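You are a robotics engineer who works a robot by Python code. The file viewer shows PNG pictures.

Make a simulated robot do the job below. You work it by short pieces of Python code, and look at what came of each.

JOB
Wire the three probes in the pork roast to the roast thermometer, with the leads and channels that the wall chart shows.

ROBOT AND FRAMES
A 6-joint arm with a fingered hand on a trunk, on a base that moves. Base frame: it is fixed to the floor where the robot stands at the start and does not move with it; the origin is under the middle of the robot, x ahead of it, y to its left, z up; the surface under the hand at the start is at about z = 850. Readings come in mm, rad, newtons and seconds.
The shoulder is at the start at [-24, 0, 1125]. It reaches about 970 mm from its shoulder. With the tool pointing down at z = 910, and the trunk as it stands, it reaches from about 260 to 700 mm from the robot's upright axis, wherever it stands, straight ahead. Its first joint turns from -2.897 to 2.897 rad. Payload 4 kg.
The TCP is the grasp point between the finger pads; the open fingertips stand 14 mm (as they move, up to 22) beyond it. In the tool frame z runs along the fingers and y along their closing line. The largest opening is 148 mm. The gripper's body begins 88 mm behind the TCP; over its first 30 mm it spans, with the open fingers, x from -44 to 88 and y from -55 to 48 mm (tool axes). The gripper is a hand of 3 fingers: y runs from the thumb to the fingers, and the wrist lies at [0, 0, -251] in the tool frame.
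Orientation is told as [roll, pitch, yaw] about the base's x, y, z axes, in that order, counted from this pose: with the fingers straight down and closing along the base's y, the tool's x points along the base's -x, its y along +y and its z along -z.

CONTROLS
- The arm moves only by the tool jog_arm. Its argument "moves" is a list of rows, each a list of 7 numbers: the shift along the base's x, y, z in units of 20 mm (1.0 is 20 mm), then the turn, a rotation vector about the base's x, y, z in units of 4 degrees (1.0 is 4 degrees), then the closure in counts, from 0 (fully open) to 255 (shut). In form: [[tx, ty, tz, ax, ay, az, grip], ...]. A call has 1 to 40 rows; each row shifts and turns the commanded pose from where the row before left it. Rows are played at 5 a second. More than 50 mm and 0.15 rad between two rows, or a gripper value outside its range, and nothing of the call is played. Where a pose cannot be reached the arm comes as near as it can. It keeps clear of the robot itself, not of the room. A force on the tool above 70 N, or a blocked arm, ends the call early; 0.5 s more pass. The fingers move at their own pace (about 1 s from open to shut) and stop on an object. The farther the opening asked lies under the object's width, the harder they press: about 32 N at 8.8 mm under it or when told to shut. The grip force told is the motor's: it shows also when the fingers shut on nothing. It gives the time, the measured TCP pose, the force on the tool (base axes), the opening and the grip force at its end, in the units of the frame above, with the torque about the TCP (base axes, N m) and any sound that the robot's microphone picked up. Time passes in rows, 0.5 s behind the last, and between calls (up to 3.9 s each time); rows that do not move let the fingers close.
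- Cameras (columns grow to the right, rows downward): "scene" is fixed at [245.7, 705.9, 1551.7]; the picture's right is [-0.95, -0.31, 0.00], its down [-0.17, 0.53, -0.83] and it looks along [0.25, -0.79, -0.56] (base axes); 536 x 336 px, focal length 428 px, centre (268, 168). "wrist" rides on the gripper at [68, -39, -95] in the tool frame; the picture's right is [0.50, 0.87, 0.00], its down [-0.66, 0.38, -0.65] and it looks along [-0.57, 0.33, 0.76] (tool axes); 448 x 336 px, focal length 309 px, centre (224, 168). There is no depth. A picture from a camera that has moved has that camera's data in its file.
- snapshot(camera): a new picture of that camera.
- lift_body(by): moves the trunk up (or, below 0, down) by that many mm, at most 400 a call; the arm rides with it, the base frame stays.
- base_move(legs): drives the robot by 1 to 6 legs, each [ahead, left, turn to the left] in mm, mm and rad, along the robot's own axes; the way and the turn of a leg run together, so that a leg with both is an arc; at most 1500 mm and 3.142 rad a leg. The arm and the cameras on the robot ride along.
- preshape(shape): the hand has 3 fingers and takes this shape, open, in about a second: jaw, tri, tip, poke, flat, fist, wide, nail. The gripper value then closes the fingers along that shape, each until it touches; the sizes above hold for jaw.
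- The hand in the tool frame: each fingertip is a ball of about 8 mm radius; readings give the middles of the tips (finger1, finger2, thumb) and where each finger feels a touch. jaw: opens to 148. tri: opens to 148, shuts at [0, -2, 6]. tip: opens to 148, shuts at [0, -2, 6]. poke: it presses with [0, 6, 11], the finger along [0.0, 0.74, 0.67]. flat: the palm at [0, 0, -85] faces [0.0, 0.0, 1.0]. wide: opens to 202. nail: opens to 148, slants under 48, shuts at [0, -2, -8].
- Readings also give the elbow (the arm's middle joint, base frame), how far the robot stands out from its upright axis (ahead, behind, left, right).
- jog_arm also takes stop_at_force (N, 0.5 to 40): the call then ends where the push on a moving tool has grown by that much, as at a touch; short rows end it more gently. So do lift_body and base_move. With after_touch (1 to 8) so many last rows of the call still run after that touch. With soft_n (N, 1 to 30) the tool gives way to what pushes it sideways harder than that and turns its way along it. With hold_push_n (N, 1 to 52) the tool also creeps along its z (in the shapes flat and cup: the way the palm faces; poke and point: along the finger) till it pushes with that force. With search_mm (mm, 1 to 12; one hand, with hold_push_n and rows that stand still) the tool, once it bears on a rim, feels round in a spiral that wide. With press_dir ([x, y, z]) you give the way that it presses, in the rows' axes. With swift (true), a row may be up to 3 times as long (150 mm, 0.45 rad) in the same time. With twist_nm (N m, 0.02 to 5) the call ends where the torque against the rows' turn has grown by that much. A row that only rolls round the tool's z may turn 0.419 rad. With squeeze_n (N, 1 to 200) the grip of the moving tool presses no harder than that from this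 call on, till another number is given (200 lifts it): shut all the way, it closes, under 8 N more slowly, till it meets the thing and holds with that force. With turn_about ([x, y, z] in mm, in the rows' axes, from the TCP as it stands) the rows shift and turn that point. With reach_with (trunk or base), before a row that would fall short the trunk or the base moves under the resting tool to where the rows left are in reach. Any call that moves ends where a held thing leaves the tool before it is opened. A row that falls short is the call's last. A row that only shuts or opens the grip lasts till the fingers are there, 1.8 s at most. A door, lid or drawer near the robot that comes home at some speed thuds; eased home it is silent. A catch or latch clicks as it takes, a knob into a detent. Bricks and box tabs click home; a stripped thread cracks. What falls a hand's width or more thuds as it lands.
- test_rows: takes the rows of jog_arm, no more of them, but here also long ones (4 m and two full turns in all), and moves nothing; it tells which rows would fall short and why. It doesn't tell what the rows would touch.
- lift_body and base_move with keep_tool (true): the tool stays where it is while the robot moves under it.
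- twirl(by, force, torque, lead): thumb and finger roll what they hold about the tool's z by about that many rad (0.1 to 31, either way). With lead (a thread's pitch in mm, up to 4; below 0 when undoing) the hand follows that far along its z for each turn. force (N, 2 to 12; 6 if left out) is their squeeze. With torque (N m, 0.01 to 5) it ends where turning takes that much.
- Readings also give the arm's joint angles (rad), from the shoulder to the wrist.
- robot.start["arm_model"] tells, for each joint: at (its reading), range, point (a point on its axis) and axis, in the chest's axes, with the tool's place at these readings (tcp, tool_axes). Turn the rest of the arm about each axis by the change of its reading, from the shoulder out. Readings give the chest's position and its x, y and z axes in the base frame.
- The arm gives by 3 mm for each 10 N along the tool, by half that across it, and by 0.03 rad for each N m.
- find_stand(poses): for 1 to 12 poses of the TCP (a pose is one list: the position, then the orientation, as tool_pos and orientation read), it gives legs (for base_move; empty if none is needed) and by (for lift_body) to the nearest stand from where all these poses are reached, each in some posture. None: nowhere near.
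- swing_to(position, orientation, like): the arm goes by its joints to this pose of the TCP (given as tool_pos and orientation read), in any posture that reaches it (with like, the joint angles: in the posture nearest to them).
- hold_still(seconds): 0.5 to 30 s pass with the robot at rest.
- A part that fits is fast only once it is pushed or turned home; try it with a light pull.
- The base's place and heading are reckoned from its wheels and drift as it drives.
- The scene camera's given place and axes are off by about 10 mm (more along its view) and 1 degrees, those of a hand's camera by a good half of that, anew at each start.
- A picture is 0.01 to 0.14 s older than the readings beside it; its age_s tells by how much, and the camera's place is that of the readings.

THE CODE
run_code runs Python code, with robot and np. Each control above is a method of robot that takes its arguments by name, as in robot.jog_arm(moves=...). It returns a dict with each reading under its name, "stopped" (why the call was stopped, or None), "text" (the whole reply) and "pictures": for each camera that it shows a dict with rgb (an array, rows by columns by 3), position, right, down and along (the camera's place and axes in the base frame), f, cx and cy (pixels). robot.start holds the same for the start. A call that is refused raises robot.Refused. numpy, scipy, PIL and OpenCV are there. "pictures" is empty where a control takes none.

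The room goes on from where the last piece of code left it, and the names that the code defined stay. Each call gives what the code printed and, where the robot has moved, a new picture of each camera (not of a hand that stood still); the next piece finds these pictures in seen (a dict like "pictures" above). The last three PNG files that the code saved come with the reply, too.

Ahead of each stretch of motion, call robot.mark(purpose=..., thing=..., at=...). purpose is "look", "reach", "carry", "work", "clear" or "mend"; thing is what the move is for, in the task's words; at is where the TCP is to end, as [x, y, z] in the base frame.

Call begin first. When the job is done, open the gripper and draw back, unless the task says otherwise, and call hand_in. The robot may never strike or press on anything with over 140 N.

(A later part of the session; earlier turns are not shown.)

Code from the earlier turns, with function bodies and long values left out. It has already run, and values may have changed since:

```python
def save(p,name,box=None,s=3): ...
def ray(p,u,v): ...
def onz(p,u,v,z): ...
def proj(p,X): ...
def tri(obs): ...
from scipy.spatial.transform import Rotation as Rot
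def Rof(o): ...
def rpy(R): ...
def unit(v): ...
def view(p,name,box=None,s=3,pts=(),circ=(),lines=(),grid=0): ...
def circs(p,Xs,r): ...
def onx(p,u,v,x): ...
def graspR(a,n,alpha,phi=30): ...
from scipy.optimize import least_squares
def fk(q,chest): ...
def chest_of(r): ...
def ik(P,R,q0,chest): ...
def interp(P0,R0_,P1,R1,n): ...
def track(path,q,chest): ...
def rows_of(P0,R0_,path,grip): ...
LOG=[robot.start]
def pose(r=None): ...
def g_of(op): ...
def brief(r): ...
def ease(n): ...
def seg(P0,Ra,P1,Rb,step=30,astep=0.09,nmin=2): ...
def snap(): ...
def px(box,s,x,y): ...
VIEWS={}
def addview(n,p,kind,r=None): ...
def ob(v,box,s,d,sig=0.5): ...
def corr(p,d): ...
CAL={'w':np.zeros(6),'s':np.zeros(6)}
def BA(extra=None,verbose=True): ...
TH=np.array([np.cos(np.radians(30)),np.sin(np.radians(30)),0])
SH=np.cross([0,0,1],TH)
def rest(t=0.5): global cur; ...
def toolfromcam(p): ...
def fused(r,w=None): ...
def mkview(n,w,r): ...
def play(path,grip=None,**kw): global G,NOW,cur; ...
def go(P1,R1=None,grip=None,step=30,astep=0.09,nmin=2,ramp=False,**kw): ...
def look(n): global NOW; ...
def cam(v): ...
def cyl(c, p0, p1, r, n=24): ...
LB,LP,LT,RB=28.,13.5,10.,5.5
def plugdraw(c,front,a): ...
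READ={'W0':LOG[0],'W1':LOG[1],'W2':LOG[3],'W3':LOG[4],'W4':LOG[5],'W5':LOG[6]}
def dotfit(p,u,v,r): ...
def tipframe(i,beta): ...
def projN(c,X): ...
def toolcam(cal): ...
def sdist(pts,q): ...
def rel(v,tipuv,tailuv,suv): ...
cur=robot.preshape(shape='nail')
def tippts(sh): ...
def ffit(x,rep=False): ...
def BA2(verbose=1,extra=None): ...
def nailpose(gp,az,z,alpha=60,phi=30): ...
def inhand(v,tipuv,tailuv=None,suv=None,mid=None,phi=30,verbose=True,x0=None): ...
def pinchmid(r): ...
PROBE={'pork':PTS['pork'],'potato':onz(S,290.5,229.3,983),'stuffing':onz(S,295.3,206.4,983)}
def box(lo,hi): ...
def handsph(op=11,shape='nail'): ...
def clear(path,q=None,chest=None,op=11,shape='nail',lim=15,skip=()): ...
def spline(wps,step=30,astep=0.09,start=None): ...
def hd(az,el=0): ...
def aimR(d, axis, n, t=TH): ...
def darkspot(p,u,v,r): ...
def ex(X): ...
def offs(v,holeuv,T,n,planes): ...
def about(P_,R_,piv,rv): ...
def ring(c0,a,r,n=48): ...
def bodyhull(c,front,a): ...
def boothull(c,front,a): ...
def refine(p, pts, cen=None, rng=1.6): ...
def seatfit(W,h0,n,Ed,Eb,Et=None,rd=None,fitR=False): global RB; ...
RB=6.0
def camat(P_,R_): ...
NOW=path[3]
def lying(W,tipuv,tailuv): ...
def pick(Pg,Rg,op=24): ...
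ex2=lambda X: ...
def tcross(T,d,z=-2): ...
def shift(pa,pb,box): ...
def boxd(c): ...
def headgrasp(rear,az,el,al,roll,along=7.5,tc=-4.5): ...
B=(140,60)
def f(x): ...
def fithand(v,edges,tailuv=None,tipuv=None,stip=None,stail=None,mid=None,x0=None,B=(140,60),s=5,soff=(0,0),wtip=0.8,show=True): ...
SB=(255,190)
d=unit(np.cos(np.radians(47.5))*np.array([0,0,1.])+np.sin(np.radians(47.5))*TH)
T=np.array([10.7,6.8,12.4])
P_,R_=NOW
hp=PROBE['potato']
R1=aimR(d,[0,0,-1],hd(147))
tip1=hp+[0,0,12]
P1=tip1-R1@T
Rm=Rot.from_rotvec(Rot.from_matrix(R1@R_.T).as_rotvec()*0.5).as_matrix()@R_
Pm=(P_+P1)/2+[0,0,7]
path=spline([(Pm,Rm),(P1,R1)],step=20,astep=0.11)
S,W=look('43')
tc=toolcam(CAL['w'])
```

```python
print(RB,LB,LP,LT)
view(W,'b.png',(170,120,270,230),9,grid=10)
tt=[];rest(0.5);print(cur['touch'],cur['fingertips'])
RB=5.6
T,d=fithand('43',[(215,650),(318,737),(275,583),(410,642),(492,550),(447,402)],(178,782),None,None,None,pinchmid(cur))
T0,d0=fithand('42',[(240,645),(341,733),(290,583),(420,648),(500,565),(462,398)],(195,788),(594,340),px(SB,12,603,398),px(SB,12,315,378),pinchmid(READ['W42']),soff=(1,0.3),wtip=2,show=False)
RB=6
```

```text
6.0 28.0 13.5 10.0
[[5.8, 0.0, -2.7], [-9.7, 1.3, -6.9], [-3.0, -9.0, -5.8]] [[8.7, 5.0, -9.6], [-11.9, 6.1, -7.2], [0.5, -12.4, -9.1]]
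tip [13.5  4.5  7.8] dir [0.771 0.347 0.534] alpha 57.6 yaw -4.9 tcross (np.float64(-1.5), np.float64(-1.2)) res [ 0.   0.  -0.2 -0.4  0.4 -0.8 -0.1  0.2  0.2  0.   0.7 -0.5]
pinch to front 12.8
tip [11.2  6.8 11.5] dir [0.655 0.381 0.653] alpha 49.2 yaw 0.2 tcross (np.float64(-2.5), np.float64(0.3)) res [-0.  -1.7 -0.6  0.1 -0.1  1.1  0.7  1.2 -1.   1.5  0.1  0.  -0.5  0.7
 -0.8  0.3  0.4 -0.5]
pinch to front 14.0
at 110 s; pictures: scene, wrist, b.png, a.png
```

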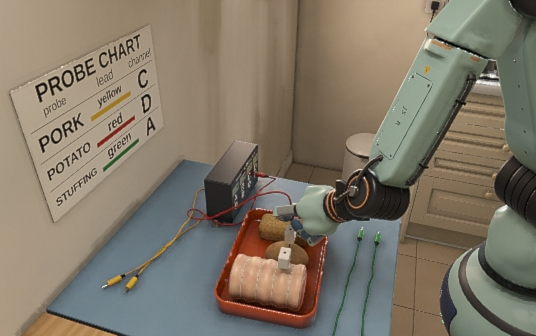

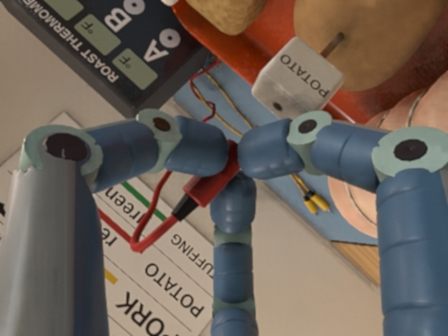

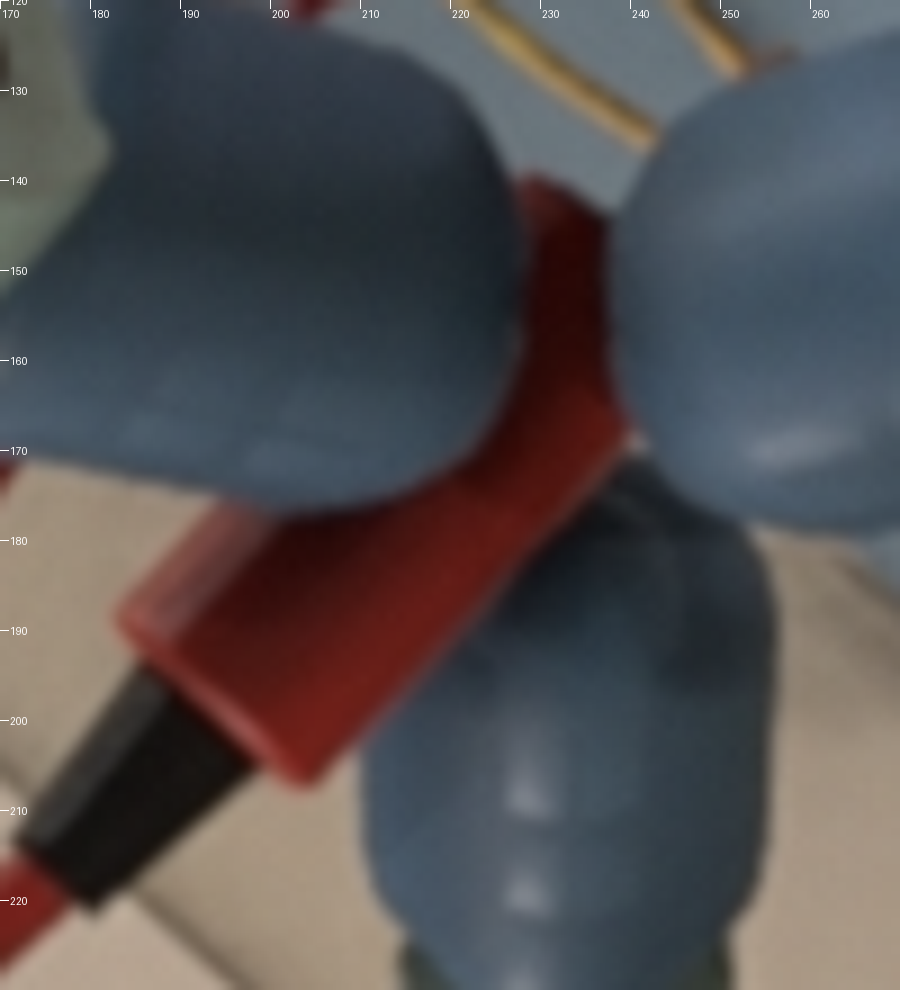

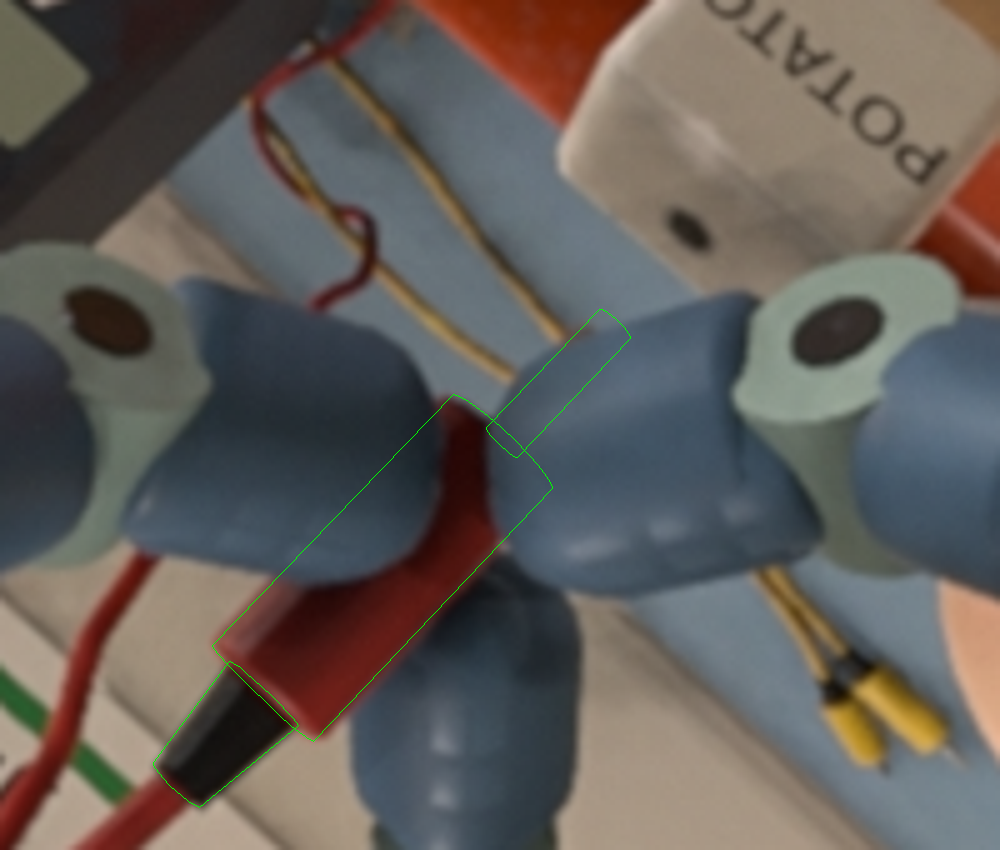

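```python
def avgshot(camn,n=8):
    ims=[robot.snapshot(camera=camn) for _ in range(n)]
    ims=[(i['pictures'][camn] if 'pictures' in i else i) for i in ims]
    return np.mean([i['rgb'].astype(float) for i in ims],0)
Sa=dict(S);Sa['rgb']=np.clip(avgshot('scene')*1.4,0,255).astype(np.uint8)
P_,R_=NOW
for TT in (T,T0,np.array([10.,5.8,10.5])): print(P_+R_@TT,proj(S,P_+R_@TT))
print(proj(S,hp),darkspot(S,*proj(S,hp),2.5))
view(Sa,'b.png',(278,210,304,236),36,grid=2)
print(Sa['rgb'][217:231,286:295].mean(2).round(0))
print((Sa['rgb'][217:231,286:295,0].astype(int)-Sa['rgb'][217:231,286:295,2]))
```

```text
[396.824  53.422 974.329] [293.174 224.123]
[401.294  54.286 972.542] [290.906 224.575]
[401.383  53.851 974.319] [290.962 223.769]
[290.497 229.225] (np.float64(290.63832853025934), np.float64(229.46397694524495))
[[ 73.  76.  76.  80.  90. 111.  54.  76. 171.]
 [ 69.  74.  73.  74.  77.  65.  38.  81. 168.]
 [ 65.  64.  64.  68.  61.  40.  69. 103. 130.]
 [ 53.  55.  66.  85.  55.  57.  92. 100. 106.]
 [ 81.  91. 124. 145. 119.  90.  89.  98. 102.]
 [163. 159. 160. 159. 126.  84.  90.  94.  98.]
 [144. 156. 157. 150. 108.  75.  82.  87.  92.]
 [143. 153. 159. 154. 119.  72.  77.  83.  88.]
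 [155. 182. 171. 168. 183.  94.  71.  81.  85.]
 [160. 177. 162. 160. 165. 135.  76.  73.  81.]
 [170. 171. 161. 161. 162. 164.  87.  65.  74.]
 [166. 169. 169. 159. 132. 153. 136.  77.  68.]
 [166. 166. 164. 105.  60.  90. 154. 120.  68.]
 [179. 166. 165. 160. 135. 149. 160. 155.  90.]]
[[-24 -26 -26 -24 -13  11  37  49  45]
 [-23 -24 -23 -19  -6  15  29  32  26]
 [-15 -14  -8   0   9  14  13   3  -5]
 [  6  11  22  30  26  11  -7 -20 -26]
 [ 45  52  62  62  42   9 -19 -31 -33]
 [ 87  90  92  82  48   7 -23 -33 -34]
 [108 105 101  85  48   5 -23 -32 -34]
 [107  97  88  73  45   6 -20 -31 -32]
 [ 96  78  65  56  38  11 -14 -26 -32]
 [ 83  61  48  43  34  16  -6 -21 -29]
 [ 73  52  41  38  32  22   5 -12 -24]
 [ 65  47  39  34  32  26  15  -2 -17]
 [ 59  44  38  33  31  29  22  11  -6]
 [ 54  43  37  35  33  32  29  21   9]]
at 110 s; pictures: b.png
```

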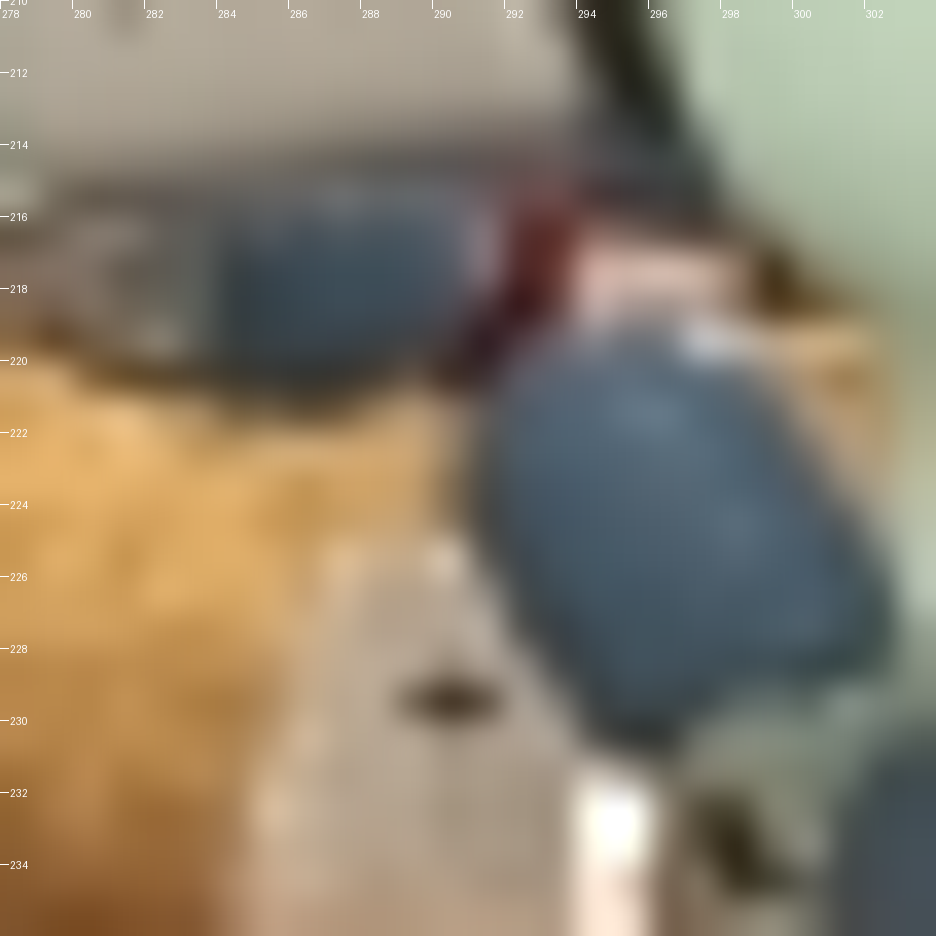

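```python
tc=toolcam(CAL['w']);RB=5.7
E=np.array([(183,188.3),(204,207.3),(194.5,175.7),(222,188.5),(239,168.5),(229,139.5),(237,143.5)])
mid=np.array([-6.55,-3.8,-6.2])
def f(x):
    T=x[:3];d=unit(x[3:6]);e=mid-T
    return np.concatenate([[np.linalg.norm(x[3:6])-1],sdist(bodyhull(tc,T-13*d,d),E)/0.6,(proj(tc,T-50.8*d)-[175.8,216.8])/0.8,(e-d*(e@d))/0.8,
      [(proj(S,P_+R_@T)[0]+0.14-291.1)/0.4,(proj(S,P_+R_@(T-22*d))[0]+2.8+0.14-293.9)/0.4,d@SH/0.04]])
sol=least_squares(f,np.r_[T0,d0]);T=sol.x[:3];d=unit(sol.x[3:6]);RB=6
print(T,d,np.degrees(np.arctan2(d@TH,d[2])),np.degrees(np.arcsin(d@SH)),sol.fun.round(1),'axis',R_@d,'tip',P_+R_@T)
hu=darkspot(W,*px(B,5,689,230),7);print(hu)
offs('43',hu,T,[0,0,1],[958.5,959.2,960])
view(W,'a.png',(140,60,340,230),5,lines=plugdraw(tc,T-13*d,d)+[[proj(tc,T),proj(tc,T+16*d)]],pts=[hu])
```

```text
[10.214  5.267 11.208] [0.672 0.374 0.639] 50.25411733376629 -0.6945099862568824 [ 0.  -0.2 -0.3  0.3  0.8 -0.6  0.1 -0.9 -0.6  0.9  0.7  0.7 -1.2  0.
  0.2 -0.3] axis [-0.047  0.014 -0.999] tip [401.557  53.059 973.902]
(np.float64(277.9968289117255), np.float64(106.20285290450188))
plane 958.5 hole [404.2  53.3 958.5] hole-tip [  2.7   0.3 -15.4]
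plane 959.2 hole [403.   53.3 959.2] hole-tip [  1.4   0.2 -14.7]
plane 960 hole [401.6  53.2 960. ] hole-tip [  0.1   0.1 -13.9]
at 110 s; pictures: a.png
```

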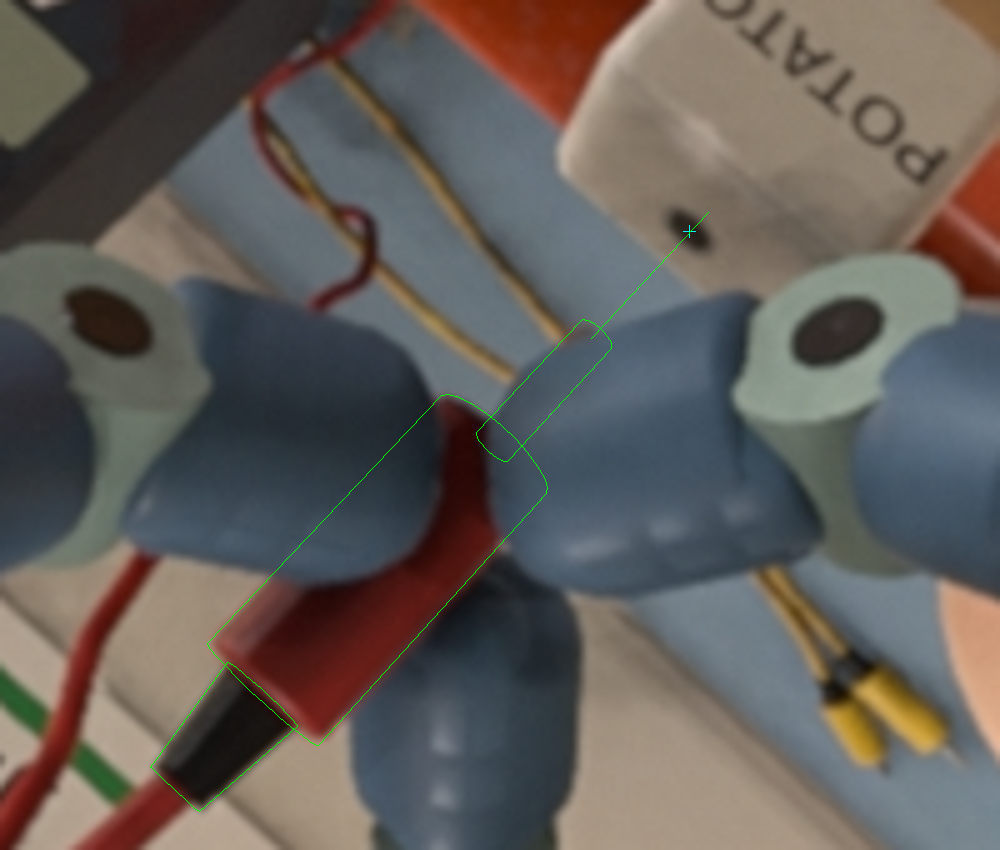

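```python
P_,R_=NOW;tip=P_+R_@T
ax=R_@d;rv=np.cross(ax,[0,0,-1.])*0.7
R1=Rot.from_rotvec(rv).as_matrix()@R_
t1=np.array([tip[0]+0.6,tip[1]+0.2,963.5]);P1=t1-R1@T
path=interp(P_,R_,P1,R1,3)+interp(P1,R1,P1-[0,0,11],R1,8)
robot.mark(purpose='work',thing='red lead plug into the potato probe',at=[float(v) for v in path[-1][0]])
play(path,255,stop_at_force=3,squeeze_n=14)
S,W=look('44');READ['W44']=cur
print('tip',NOW[0]+NOW[1]@T)
view(W,'a.png',(140,60,340,230),5,lines=plugdraw(tc,T-13*d,d),pts=[proj(W,hp)]);view(S,'b.png',(270,200,320,245),18)
```

```text
t: 112.4
tool_pos: [402.2, 53.8, 972.3]
orientation: [-0.515, -0.723, 0.14]
wrist_force: [-0.6, 0.8, -0.4]
torque: [0.01, 0.01, 0.02]
gripper_width: 9.6
grip_force: 14.3
fingertips: [[8.4, 5.1, -9.7], [-13.4, 5.7, -9.8], [0.5, -12.4, -9.1]]
touch: [[5.8, 1.7, -2.7], [-9.9, 1.8, -6.5], [-3.0, -9.0, -5.9]]
joint angles: [-0.536, 0.274, 0.0, 2.477, -1.798, 0.827, 0.682]
joints allow a turn about the tool's z of: [2.269, -3.665]
trunk travel left (down, up): [-275.0, 42.0]
chest position: [-54.6, 0.5, 1129.6]
stopped in row 10: the force on the tool changed by as much as was asked; the commanded pose now lies on the row's line, as far along as the tool got
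log 50 fused [401.6  54.  972.1] aim [401.5  54.2 968.5]
pose [401.5  54.2 971.7]
tip [402.144  53.354 955.73 ]
at 112 s; pictures: scene, wrist, a.png, b.png
```

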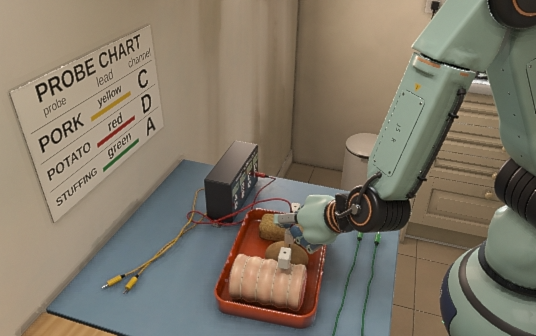

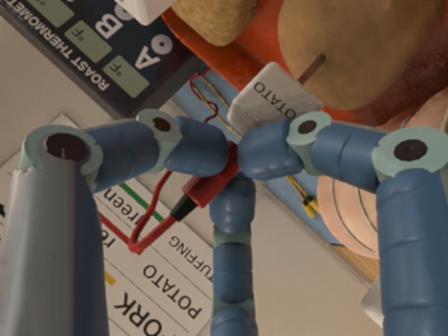

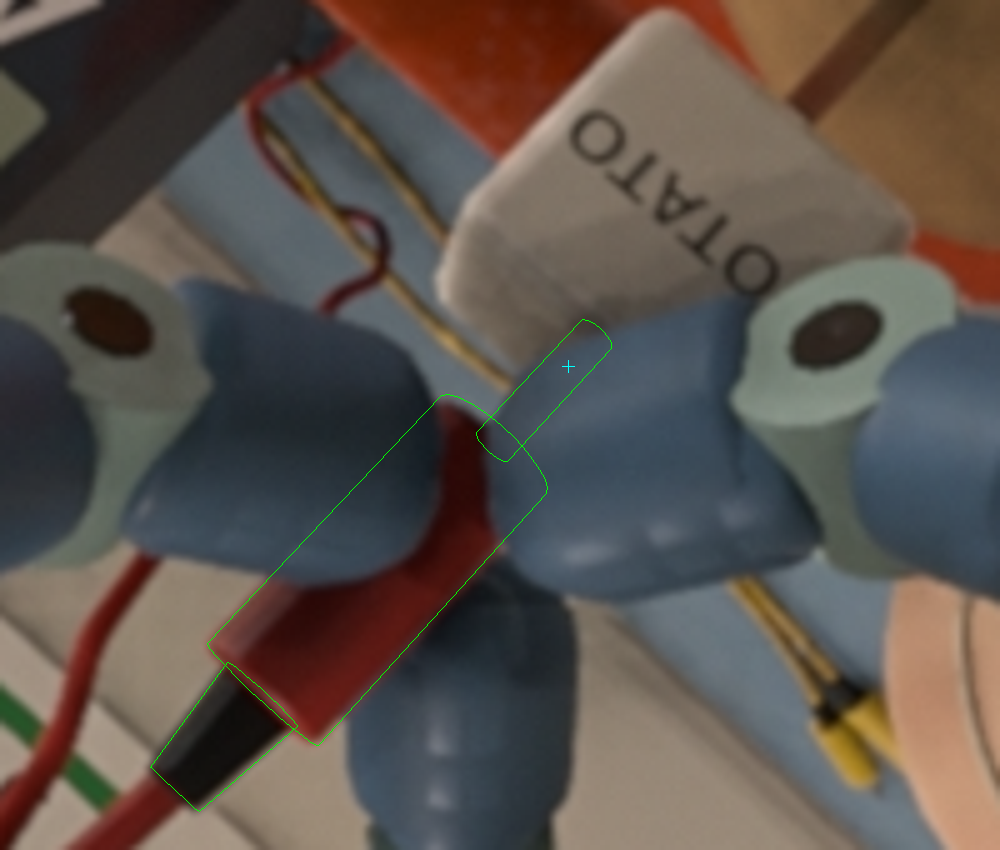

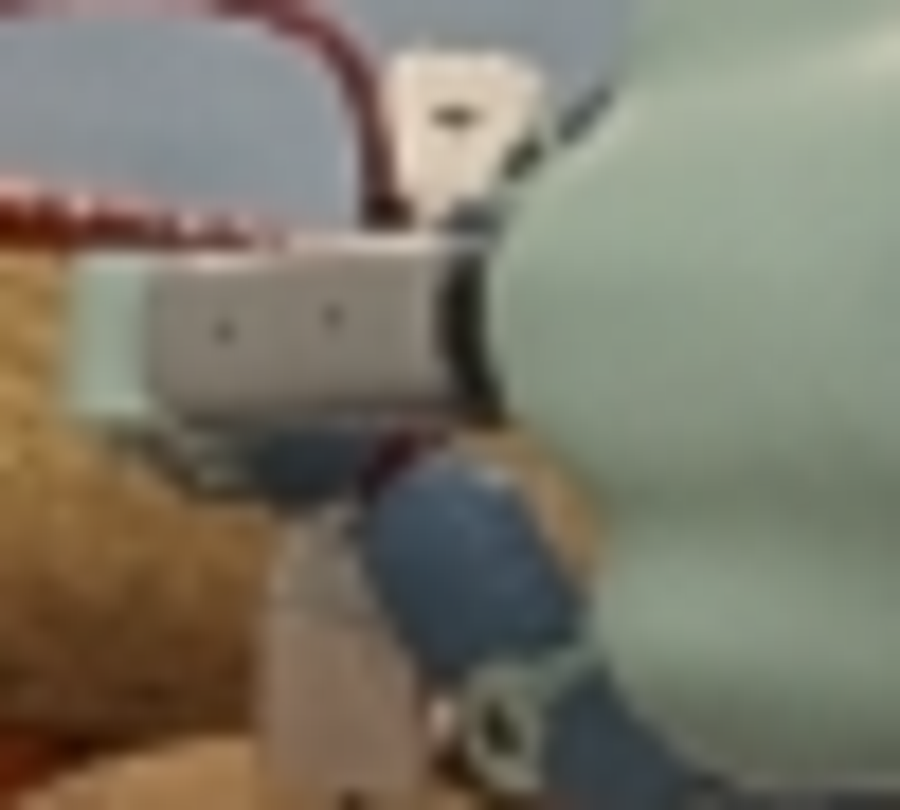

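```python
P_,R_=NOW
path=interp(P_,R_,P_-[0,0,10],R_,8)
robot.mark(purpose='work',thing='red lead plug into the potato probe',at=[float(v) for v in path[-1][0]])
play(path,255,stop_at_force=9,squeeze_n=16)
S,W=look('45');READ['W45']=cur
print('tip',NOW[0]+NOW[1]@T)
view(W,'a.png',(140,60,340,230),5,lines=plugdraw(tc,T-13*d,d),pts=[proj(W,hp)]);view(S,'b.png',(270,200,320,245),18)
```

```text
t: 114.0
tool_pos: [400.7, 54.1, 971.0]
orientation: [-0.513, -0.723, 0.14]
wrist_force: [0.2, 0.0, 1.4]
torque: [0.03, 0.04, -0.02]
gripper_width: 9.6
grip_force: 15.8
fingertips: [[8.3, 3.3, -9.8], [-12.1, 4.7, -8.9], [0.5, -12.4, -9.1]]
touch: [[5.4, 1.7, -2.9], [-10.6, 0.5, -5.4], [-3.4, -9.4, -5.6]]
joint angles: [-0.538, 0.278, 0.0, 2.478, -1.801, 0.827, 0.689]
joints allow a turn about the tool's z of: [2.269, -3.665]
trunk travel left (down, up): [-275.0, 42.0]
chest position: [-54.7, 0.5, 1129.6]
stopped in row 5: the force on the tool changed by as much as was asked; the commanded pose now lies on the row's line, as far along as the tool got
log 51 fused [400.4  54.6 970.7] aim [401.5  54.2 961.7]
pose [400.4  54.6 970.4]
tip [401.019  53.726 954.416]
at 114 s; pictures: scene, wrist, a.png, b.png
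```

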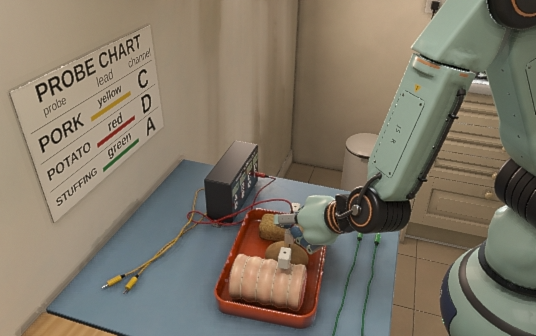

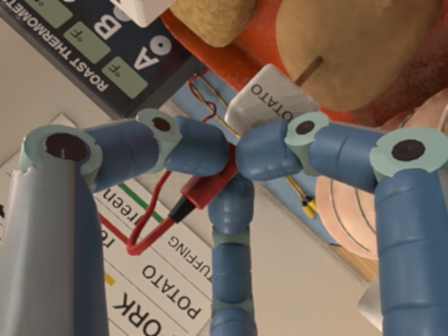

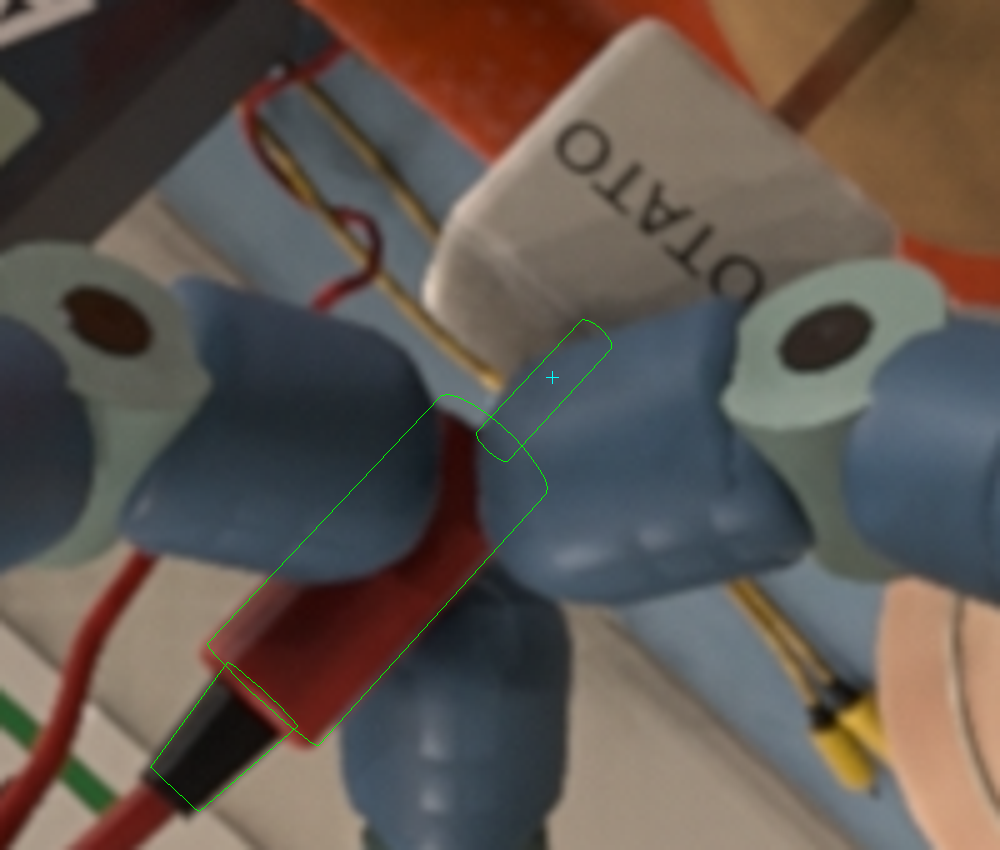

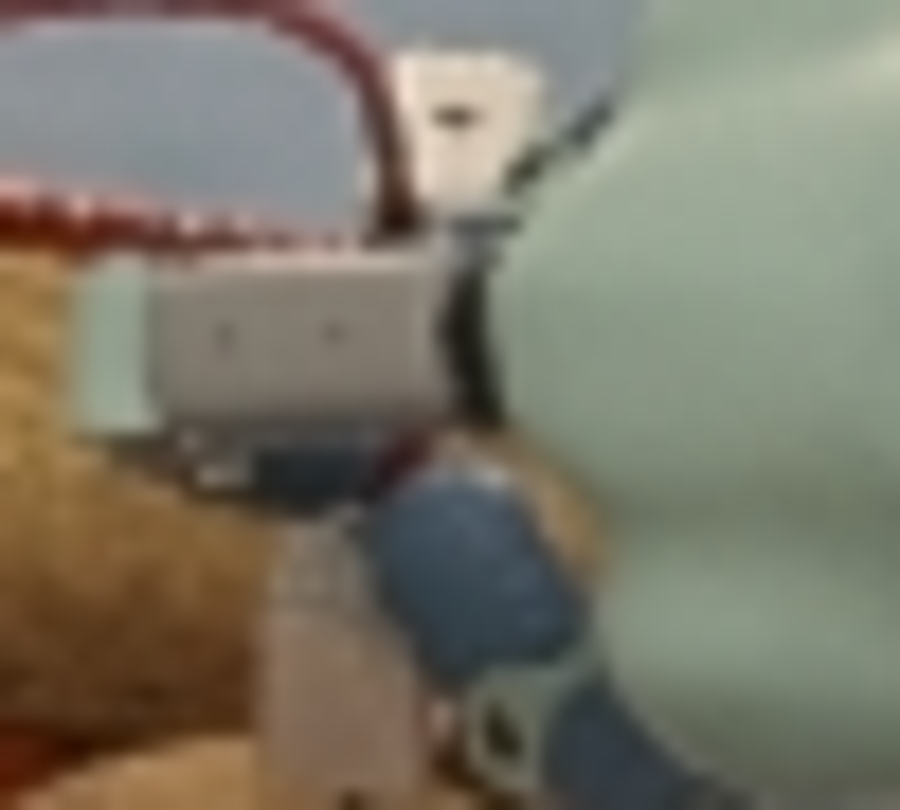

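```python
Sa=dict(S);Sa['rgb']=np.clip(avgshot('scene')*1.4,0,255).astype(np.uint8)
view(Sa,'b.png',(278,208,304,238),32,grid=2,pts=[(290.64,229.46)])
print(Sa['rgb'][224:233,286:295].mean(2).round(0))
Wa=dict(W);Wa['rgb']=np.clip(255*(avgshot('wrist')/255)**0.7,0,255).astype(np.uint8)
view(Wa,'a.png',(210,90,290,170),12,grid=10)
for i in range(22,28): print(i,LOG[i]['tool_pos'],LOG[i]['wrist_force'],LOG[i]['stopped'])
print(LOG[51]['text'])
```

```text
[[ 92.  94.  98.  96. 108.  95.  71.  79. 125.]
 [ 61.  64.  65.  67.  75.  56.  50.  85. 141.]
 [ 54.  56.  54.  60.  60.  45.  83. 128. 158.]
 [ 48.  47.  55.  64.  47.  72. 107. 118. 124.]
 [ 69.  70. 105. 122.  87.  88. 100. 107. 117.]
 [153. 147. 142.  92.  85.  88. 103. 107. 112.]
 [159. 146. 135. 123.  90.  89.  98. 101. 104.]
 [149. 147. 135. 140. 109.  87.  92.  95.  99.]
 [153. 157. 141. 142. 109.  78.  84.  86.  90.]]
22 [542.4, -210.6, 891.0] [-0.5, 0.5, 0.1] None
23 [546.6, -209.0, 889.8] [-0.3, -0.4, 1.0] stopped in row 4: the force on the tool changed by as much as was asked; the commanded pose now lies on the row's line, as far along as the tool got
24 [555.4, -208.6, 892.7] [-2.6, -0.5, 1.1] stopped in row 12: the force on the tool changed by as much as was asked; the commanded pose now lies on the row's line, as far along as the tool got
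25 [561.4, -210.1, 889.8] [-14.2, 0.2, 4.4] None
26 [564.7, -209.1, 889.8] [-14.5, 0.1, 3.4] None
27 [541.8, -210.3, 885.9] [-0.1, -0.7, 0.0] None
t: 114.0
tool_pos: [400.7, 54.1, 971.0]
orientation: [-0.513, -0.723, 0.14]
wrist_force: [0.2, 0.0, 1.4]
torque: [0.03, 0.04, -0.02]
gripper_width: 9.6
grip_force: 15.8
shape: nail
fingertips: [[8.3, 3.3, -9.8], [-12.1, 4.7, -8.9], [0.5, -12.4, -9.1]]
touch: [[5.4, 1.7, -2.9], [-10.6, 0.5, -5.4], [-3.4, -9.4, -5.6]]
joint angles: [-0.538, 0.278, 0.0, 2.478, -1.801, 0.827, 0.689]
elbow: [139.7, 71.2, 1452.9]
joints allow a turn about the tool's z of: [2.269, -3.665]
trunk travel left (down, up): [-275.0, 42.0]
robot x, y, heading: [0.7, -4.6, 0.004]
stands out: [431.0, 278.0, 352.0, 260.0]
chest position: [-54.7, 0.5, 1129.6]
chest axes: [[0.9912, 0.0, -0.1322], [0.0, 1.0, 0.0], [0.1322, 0.0, 0.9912]]
stopped in row 5: the force on the tool changed by as much as was asked; the commanded pose now lies on the row's line, as far along as the tool got
at 114 s; pictures: b.png, a.png
```

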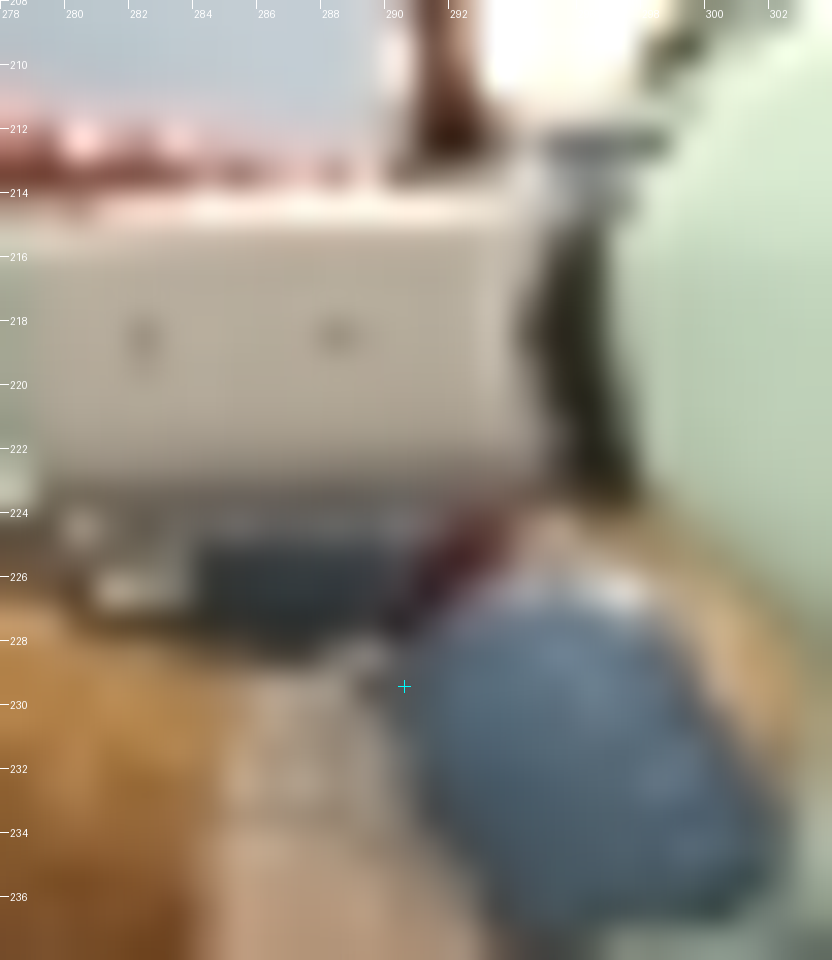

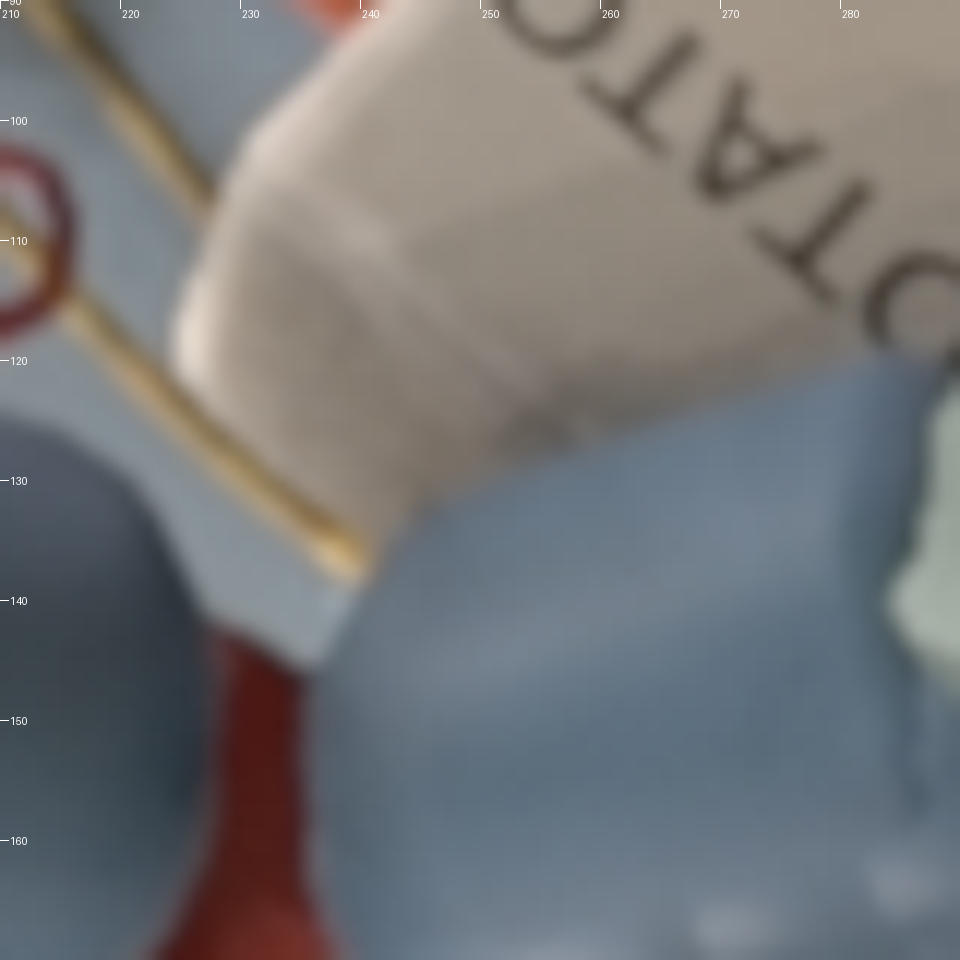

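```python
P_,R_=NOW
mid=np.array([-6.8,-4.2,-6.0]);piv=P_+R_@mid
sax=R_@SH;sax[2]=0;sax=unit(sax)
# sign: tool z must get more vertical
sg=1 if (Rot.from_rotvec(sax*0.1).as_matrix()@R_)[2,2]<R_[2,2] else -1
path=[about(P_,R_,piv,sg*sax*np.radians(27)*u) for u in ease(10)]
path+=[path[-1]]*2
print(path[-1][0],np.degrees(np.arccos(-path[-1][1][2,2])))
clear(path,lim=20)
robot.mark(purpose='work',thing='red lead plug into the potato probe',at=[float(v) for v in path[-1][0]-[0,0,4]])
play(path,255,hold_push_n=4,press_dir=[0,0,-1],squeeze_n=14)
S,W=look('46');READ['W46']=cur
print('pinch',NOW[0]+NOW[1]@mid,'was',piv)
view(W,'a.png',(140,60,340,230),5,pts=[proj(W,hp)],lines=[[proj(W,hp),proj(W,hp+[0,0,50])]]);view(S,'b.png',(270,200,320,245),18,pts=[(290.64,229.46)])
```

```text
[396.671  56.978 971.833] 22.154994402621387
clearance {'pork': (13.4, 'f0k2', 0), 'p_potato': (-1.6, 'f0k0', 0)}
ik err 0.0 max dq [0.03 0.02 0.   0.02 0.15 0.06 0.16] q end [-0.31  0.15  0.    2.3  -0.85  0.45 -0.45] min|q6| 0.45 q5 -1.78 -0.85
t: 116.8
tool_pos: [399.1, 55.5, 968.7]
orientation: [-0.2, -0.337, -0.022]
wrist_force: [2.9, -3.1, 4.3]
mean force: [2.74, -2.78, 3.59]
torque: [-0.01, -0.06, 0.03]
gripper_width: 9.6
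grip_force: 14.2
fingertips: [[5.2, 2.8, -12.6], [-13.3, 6.1, -7.5], [0.3, -13.1, -7.7]]
touch: [[-0.3, 0.8, -6.4], [-9.9, 0.4, -4.5], [-3.3, -8.1, -5.2]]
joint angles: [-0.316, 0.162, 0.0, 2.293, -0.873, 0.449, -0.431]
joints allow a turn about the tool's z of: [3.316, -2.618]
trunk travel left (down, up): [-275.0, 42.0]
chest position: [-54.4, 0.1, 1129.6]
log 52 fused [398.7  55.9 969.1] aim [396.7  57.  971.8]
pose [398.4  55.8 969.1]
pinch [402.498  52.831 977.696] was [400.788  53.887 980.4  ]
at 117 s; pictures: scene, wrist, a.png, b.png
```

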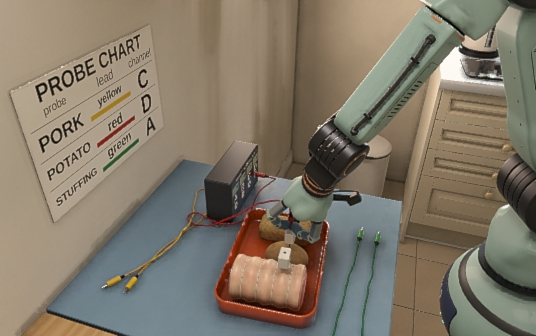

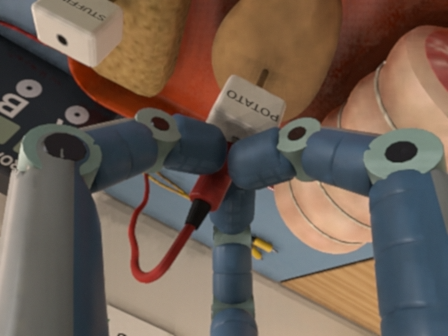

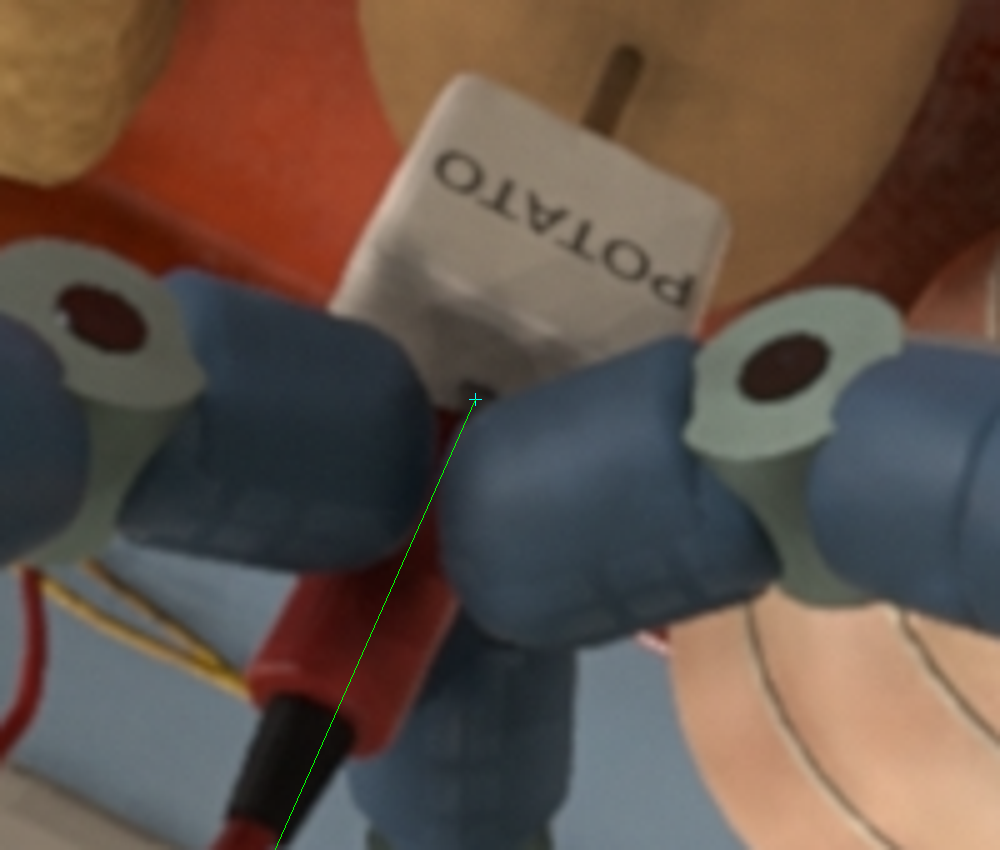

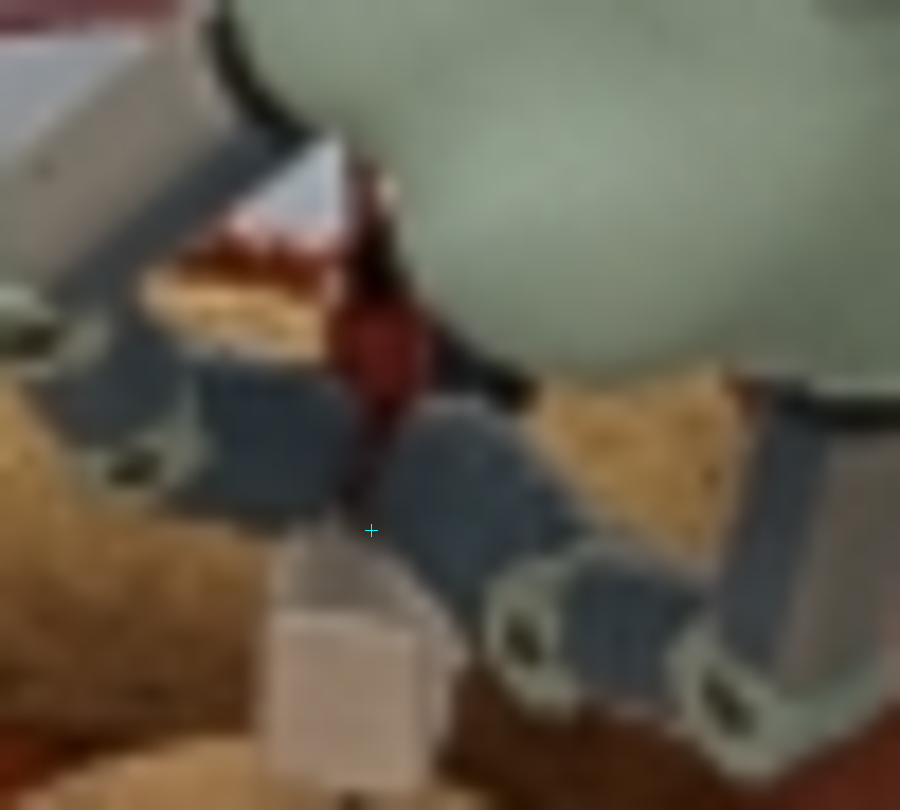

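```python
def rearh(W,hole,n,rearuv):
    sol=least_squares(lambda x:(proj(W,hole-n*x[0])-rearuv),[30.]);return sol.x[0],sol.fun
n_=np.array([0,0,-1.])
hu=px(B,5,477,396)
print('hole',onz(W,*hu,959.2))
h=onz(W,*hu,959.2)
print(rearh(W,hp,n_,px(B,5,322,712)),rearh(W,hp,n_,px(B,5,255,832)))
Eb=np.array([px(B,5,*e) for e in [(250,690),(262,645),(300,577),(387,745),(420,675),(458,605),(370,757),(438,410)]])
fr,a=seatfit(W,hp,n_,None,Eb,Et=np.array(px(B,5,255,832)),fitR=True)
view(W,'a.png',(140,60,340,240),5,lines=plugdraw(W,fr,a))
print(fr,RB)
```

```text
hole [401.18   53.362 959.2  ]
(np.float64(33.9169192287597), array([2.488, 1.106])) (np.float64(44.7759516443484), array([4.771, 2.12 ]))
gap 7.05 axis [ 0.031  0.055 -0.998] R 5.77 res [-2.6  1.3  1.5  0.1 -0.2  1.8 -1.5 -1.8 -0.7 -0.8 -0.6 -1.1 -0.2  1.
 -2.5]
[401.609  53.399 966.199] 6
at 117 s; pictures: a.png
```

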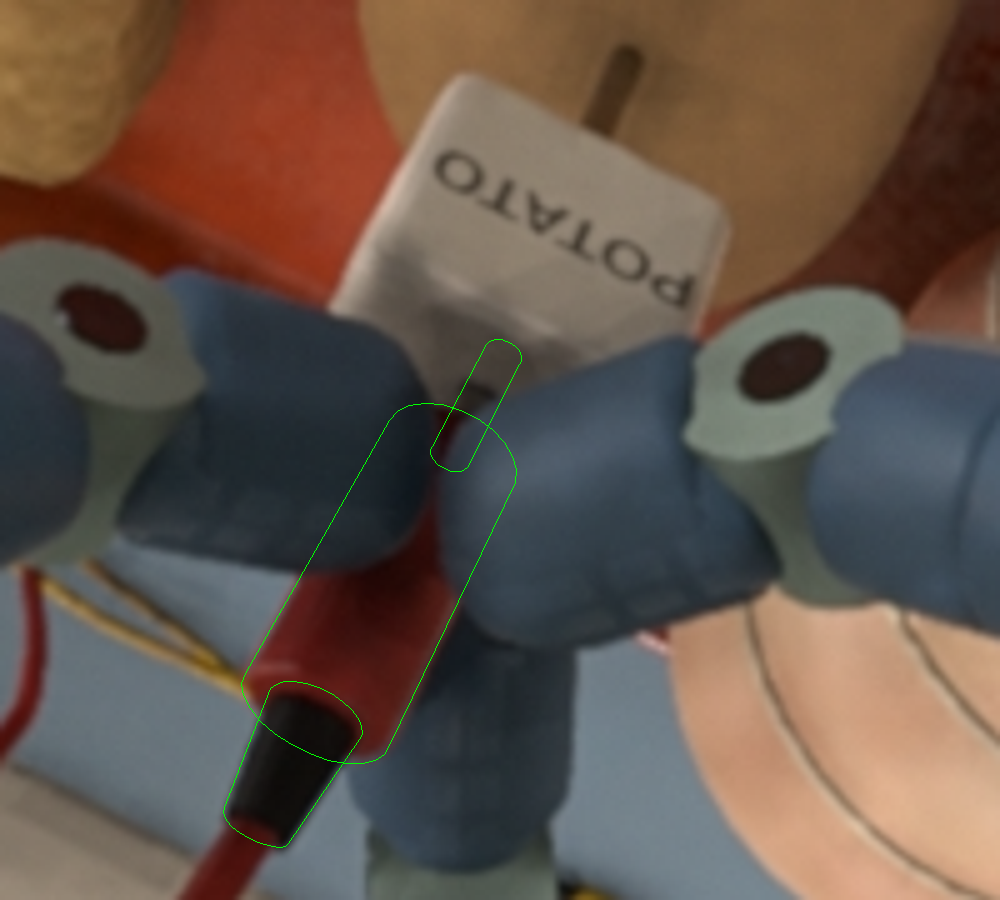

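```python
P_,R_=NOW
R1=graspR([0,0,-1],hd(147),19)
P1=np.array([401.5,53.2,998.2])
P0=P_+[0.8,-0.8,0.8]
path=[(P0,R_),(P0,R_)]+seg(P0,R_,P1,R1,step=8)
clear(path,op=22,lim=15)
robot.mark(purpose='work',thing='red lead plug into the potato probe',at=[float(v) for v in P1])
play(path,g_of(22))
S,W=look('47');READ['W47']=cur
view(W,'a.png',(140,60,340,230),5,pts=[proj(W,hp)],lines=[[proj(W,hp),proj(W,hp+[0,0,50])]]);view(S,'b.png',(270,195,320,245),18,pts=[(290.64,229.46)])
```

```text
clearance {'p_potato': (5.0, 'f0k0', 1)}
ik err 0.0 max dq [0.01 0.01 0.   0.02 0.07 0.02 0.08] q end [-0.28  0.11  0.    2.23 -0.59  0.53 -0.76] min|q6| 0.45 q5 -0.87 -0.59
t: 118.8
tool_pos: [401.2, 54.5, 996.4]
orientation: [-0.17, -0.283, -0.029]
wrist_force: [0.6, 0.1, 0.3]
torque: [0.02, -0.04, -0.01]
gripper_width: 21.7
grip_force: 0.0
fingertips: [[16.4, 9.3, -7.5], [-16.7, 8.9, -8.7], [-0.8, -19.4, -8.3]]
joint angles: [-0.279, 0.112, 0.0, 2.229, -0.586, 0.525, -0.752]
joints allow a turn about the tool's z of: [3.665, -2.269]
trunk travel left (down, up): [-275.0, 42.0]
chest position: [-54.5, 0.4, 1129.6]
log 53 fused [401.2  54.2 996.4] aim [401.5  53.2 998.2]
pose [401.4  54.  996.2]
at 119 s; pictures: scene, wrist, a.png, b.png
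```

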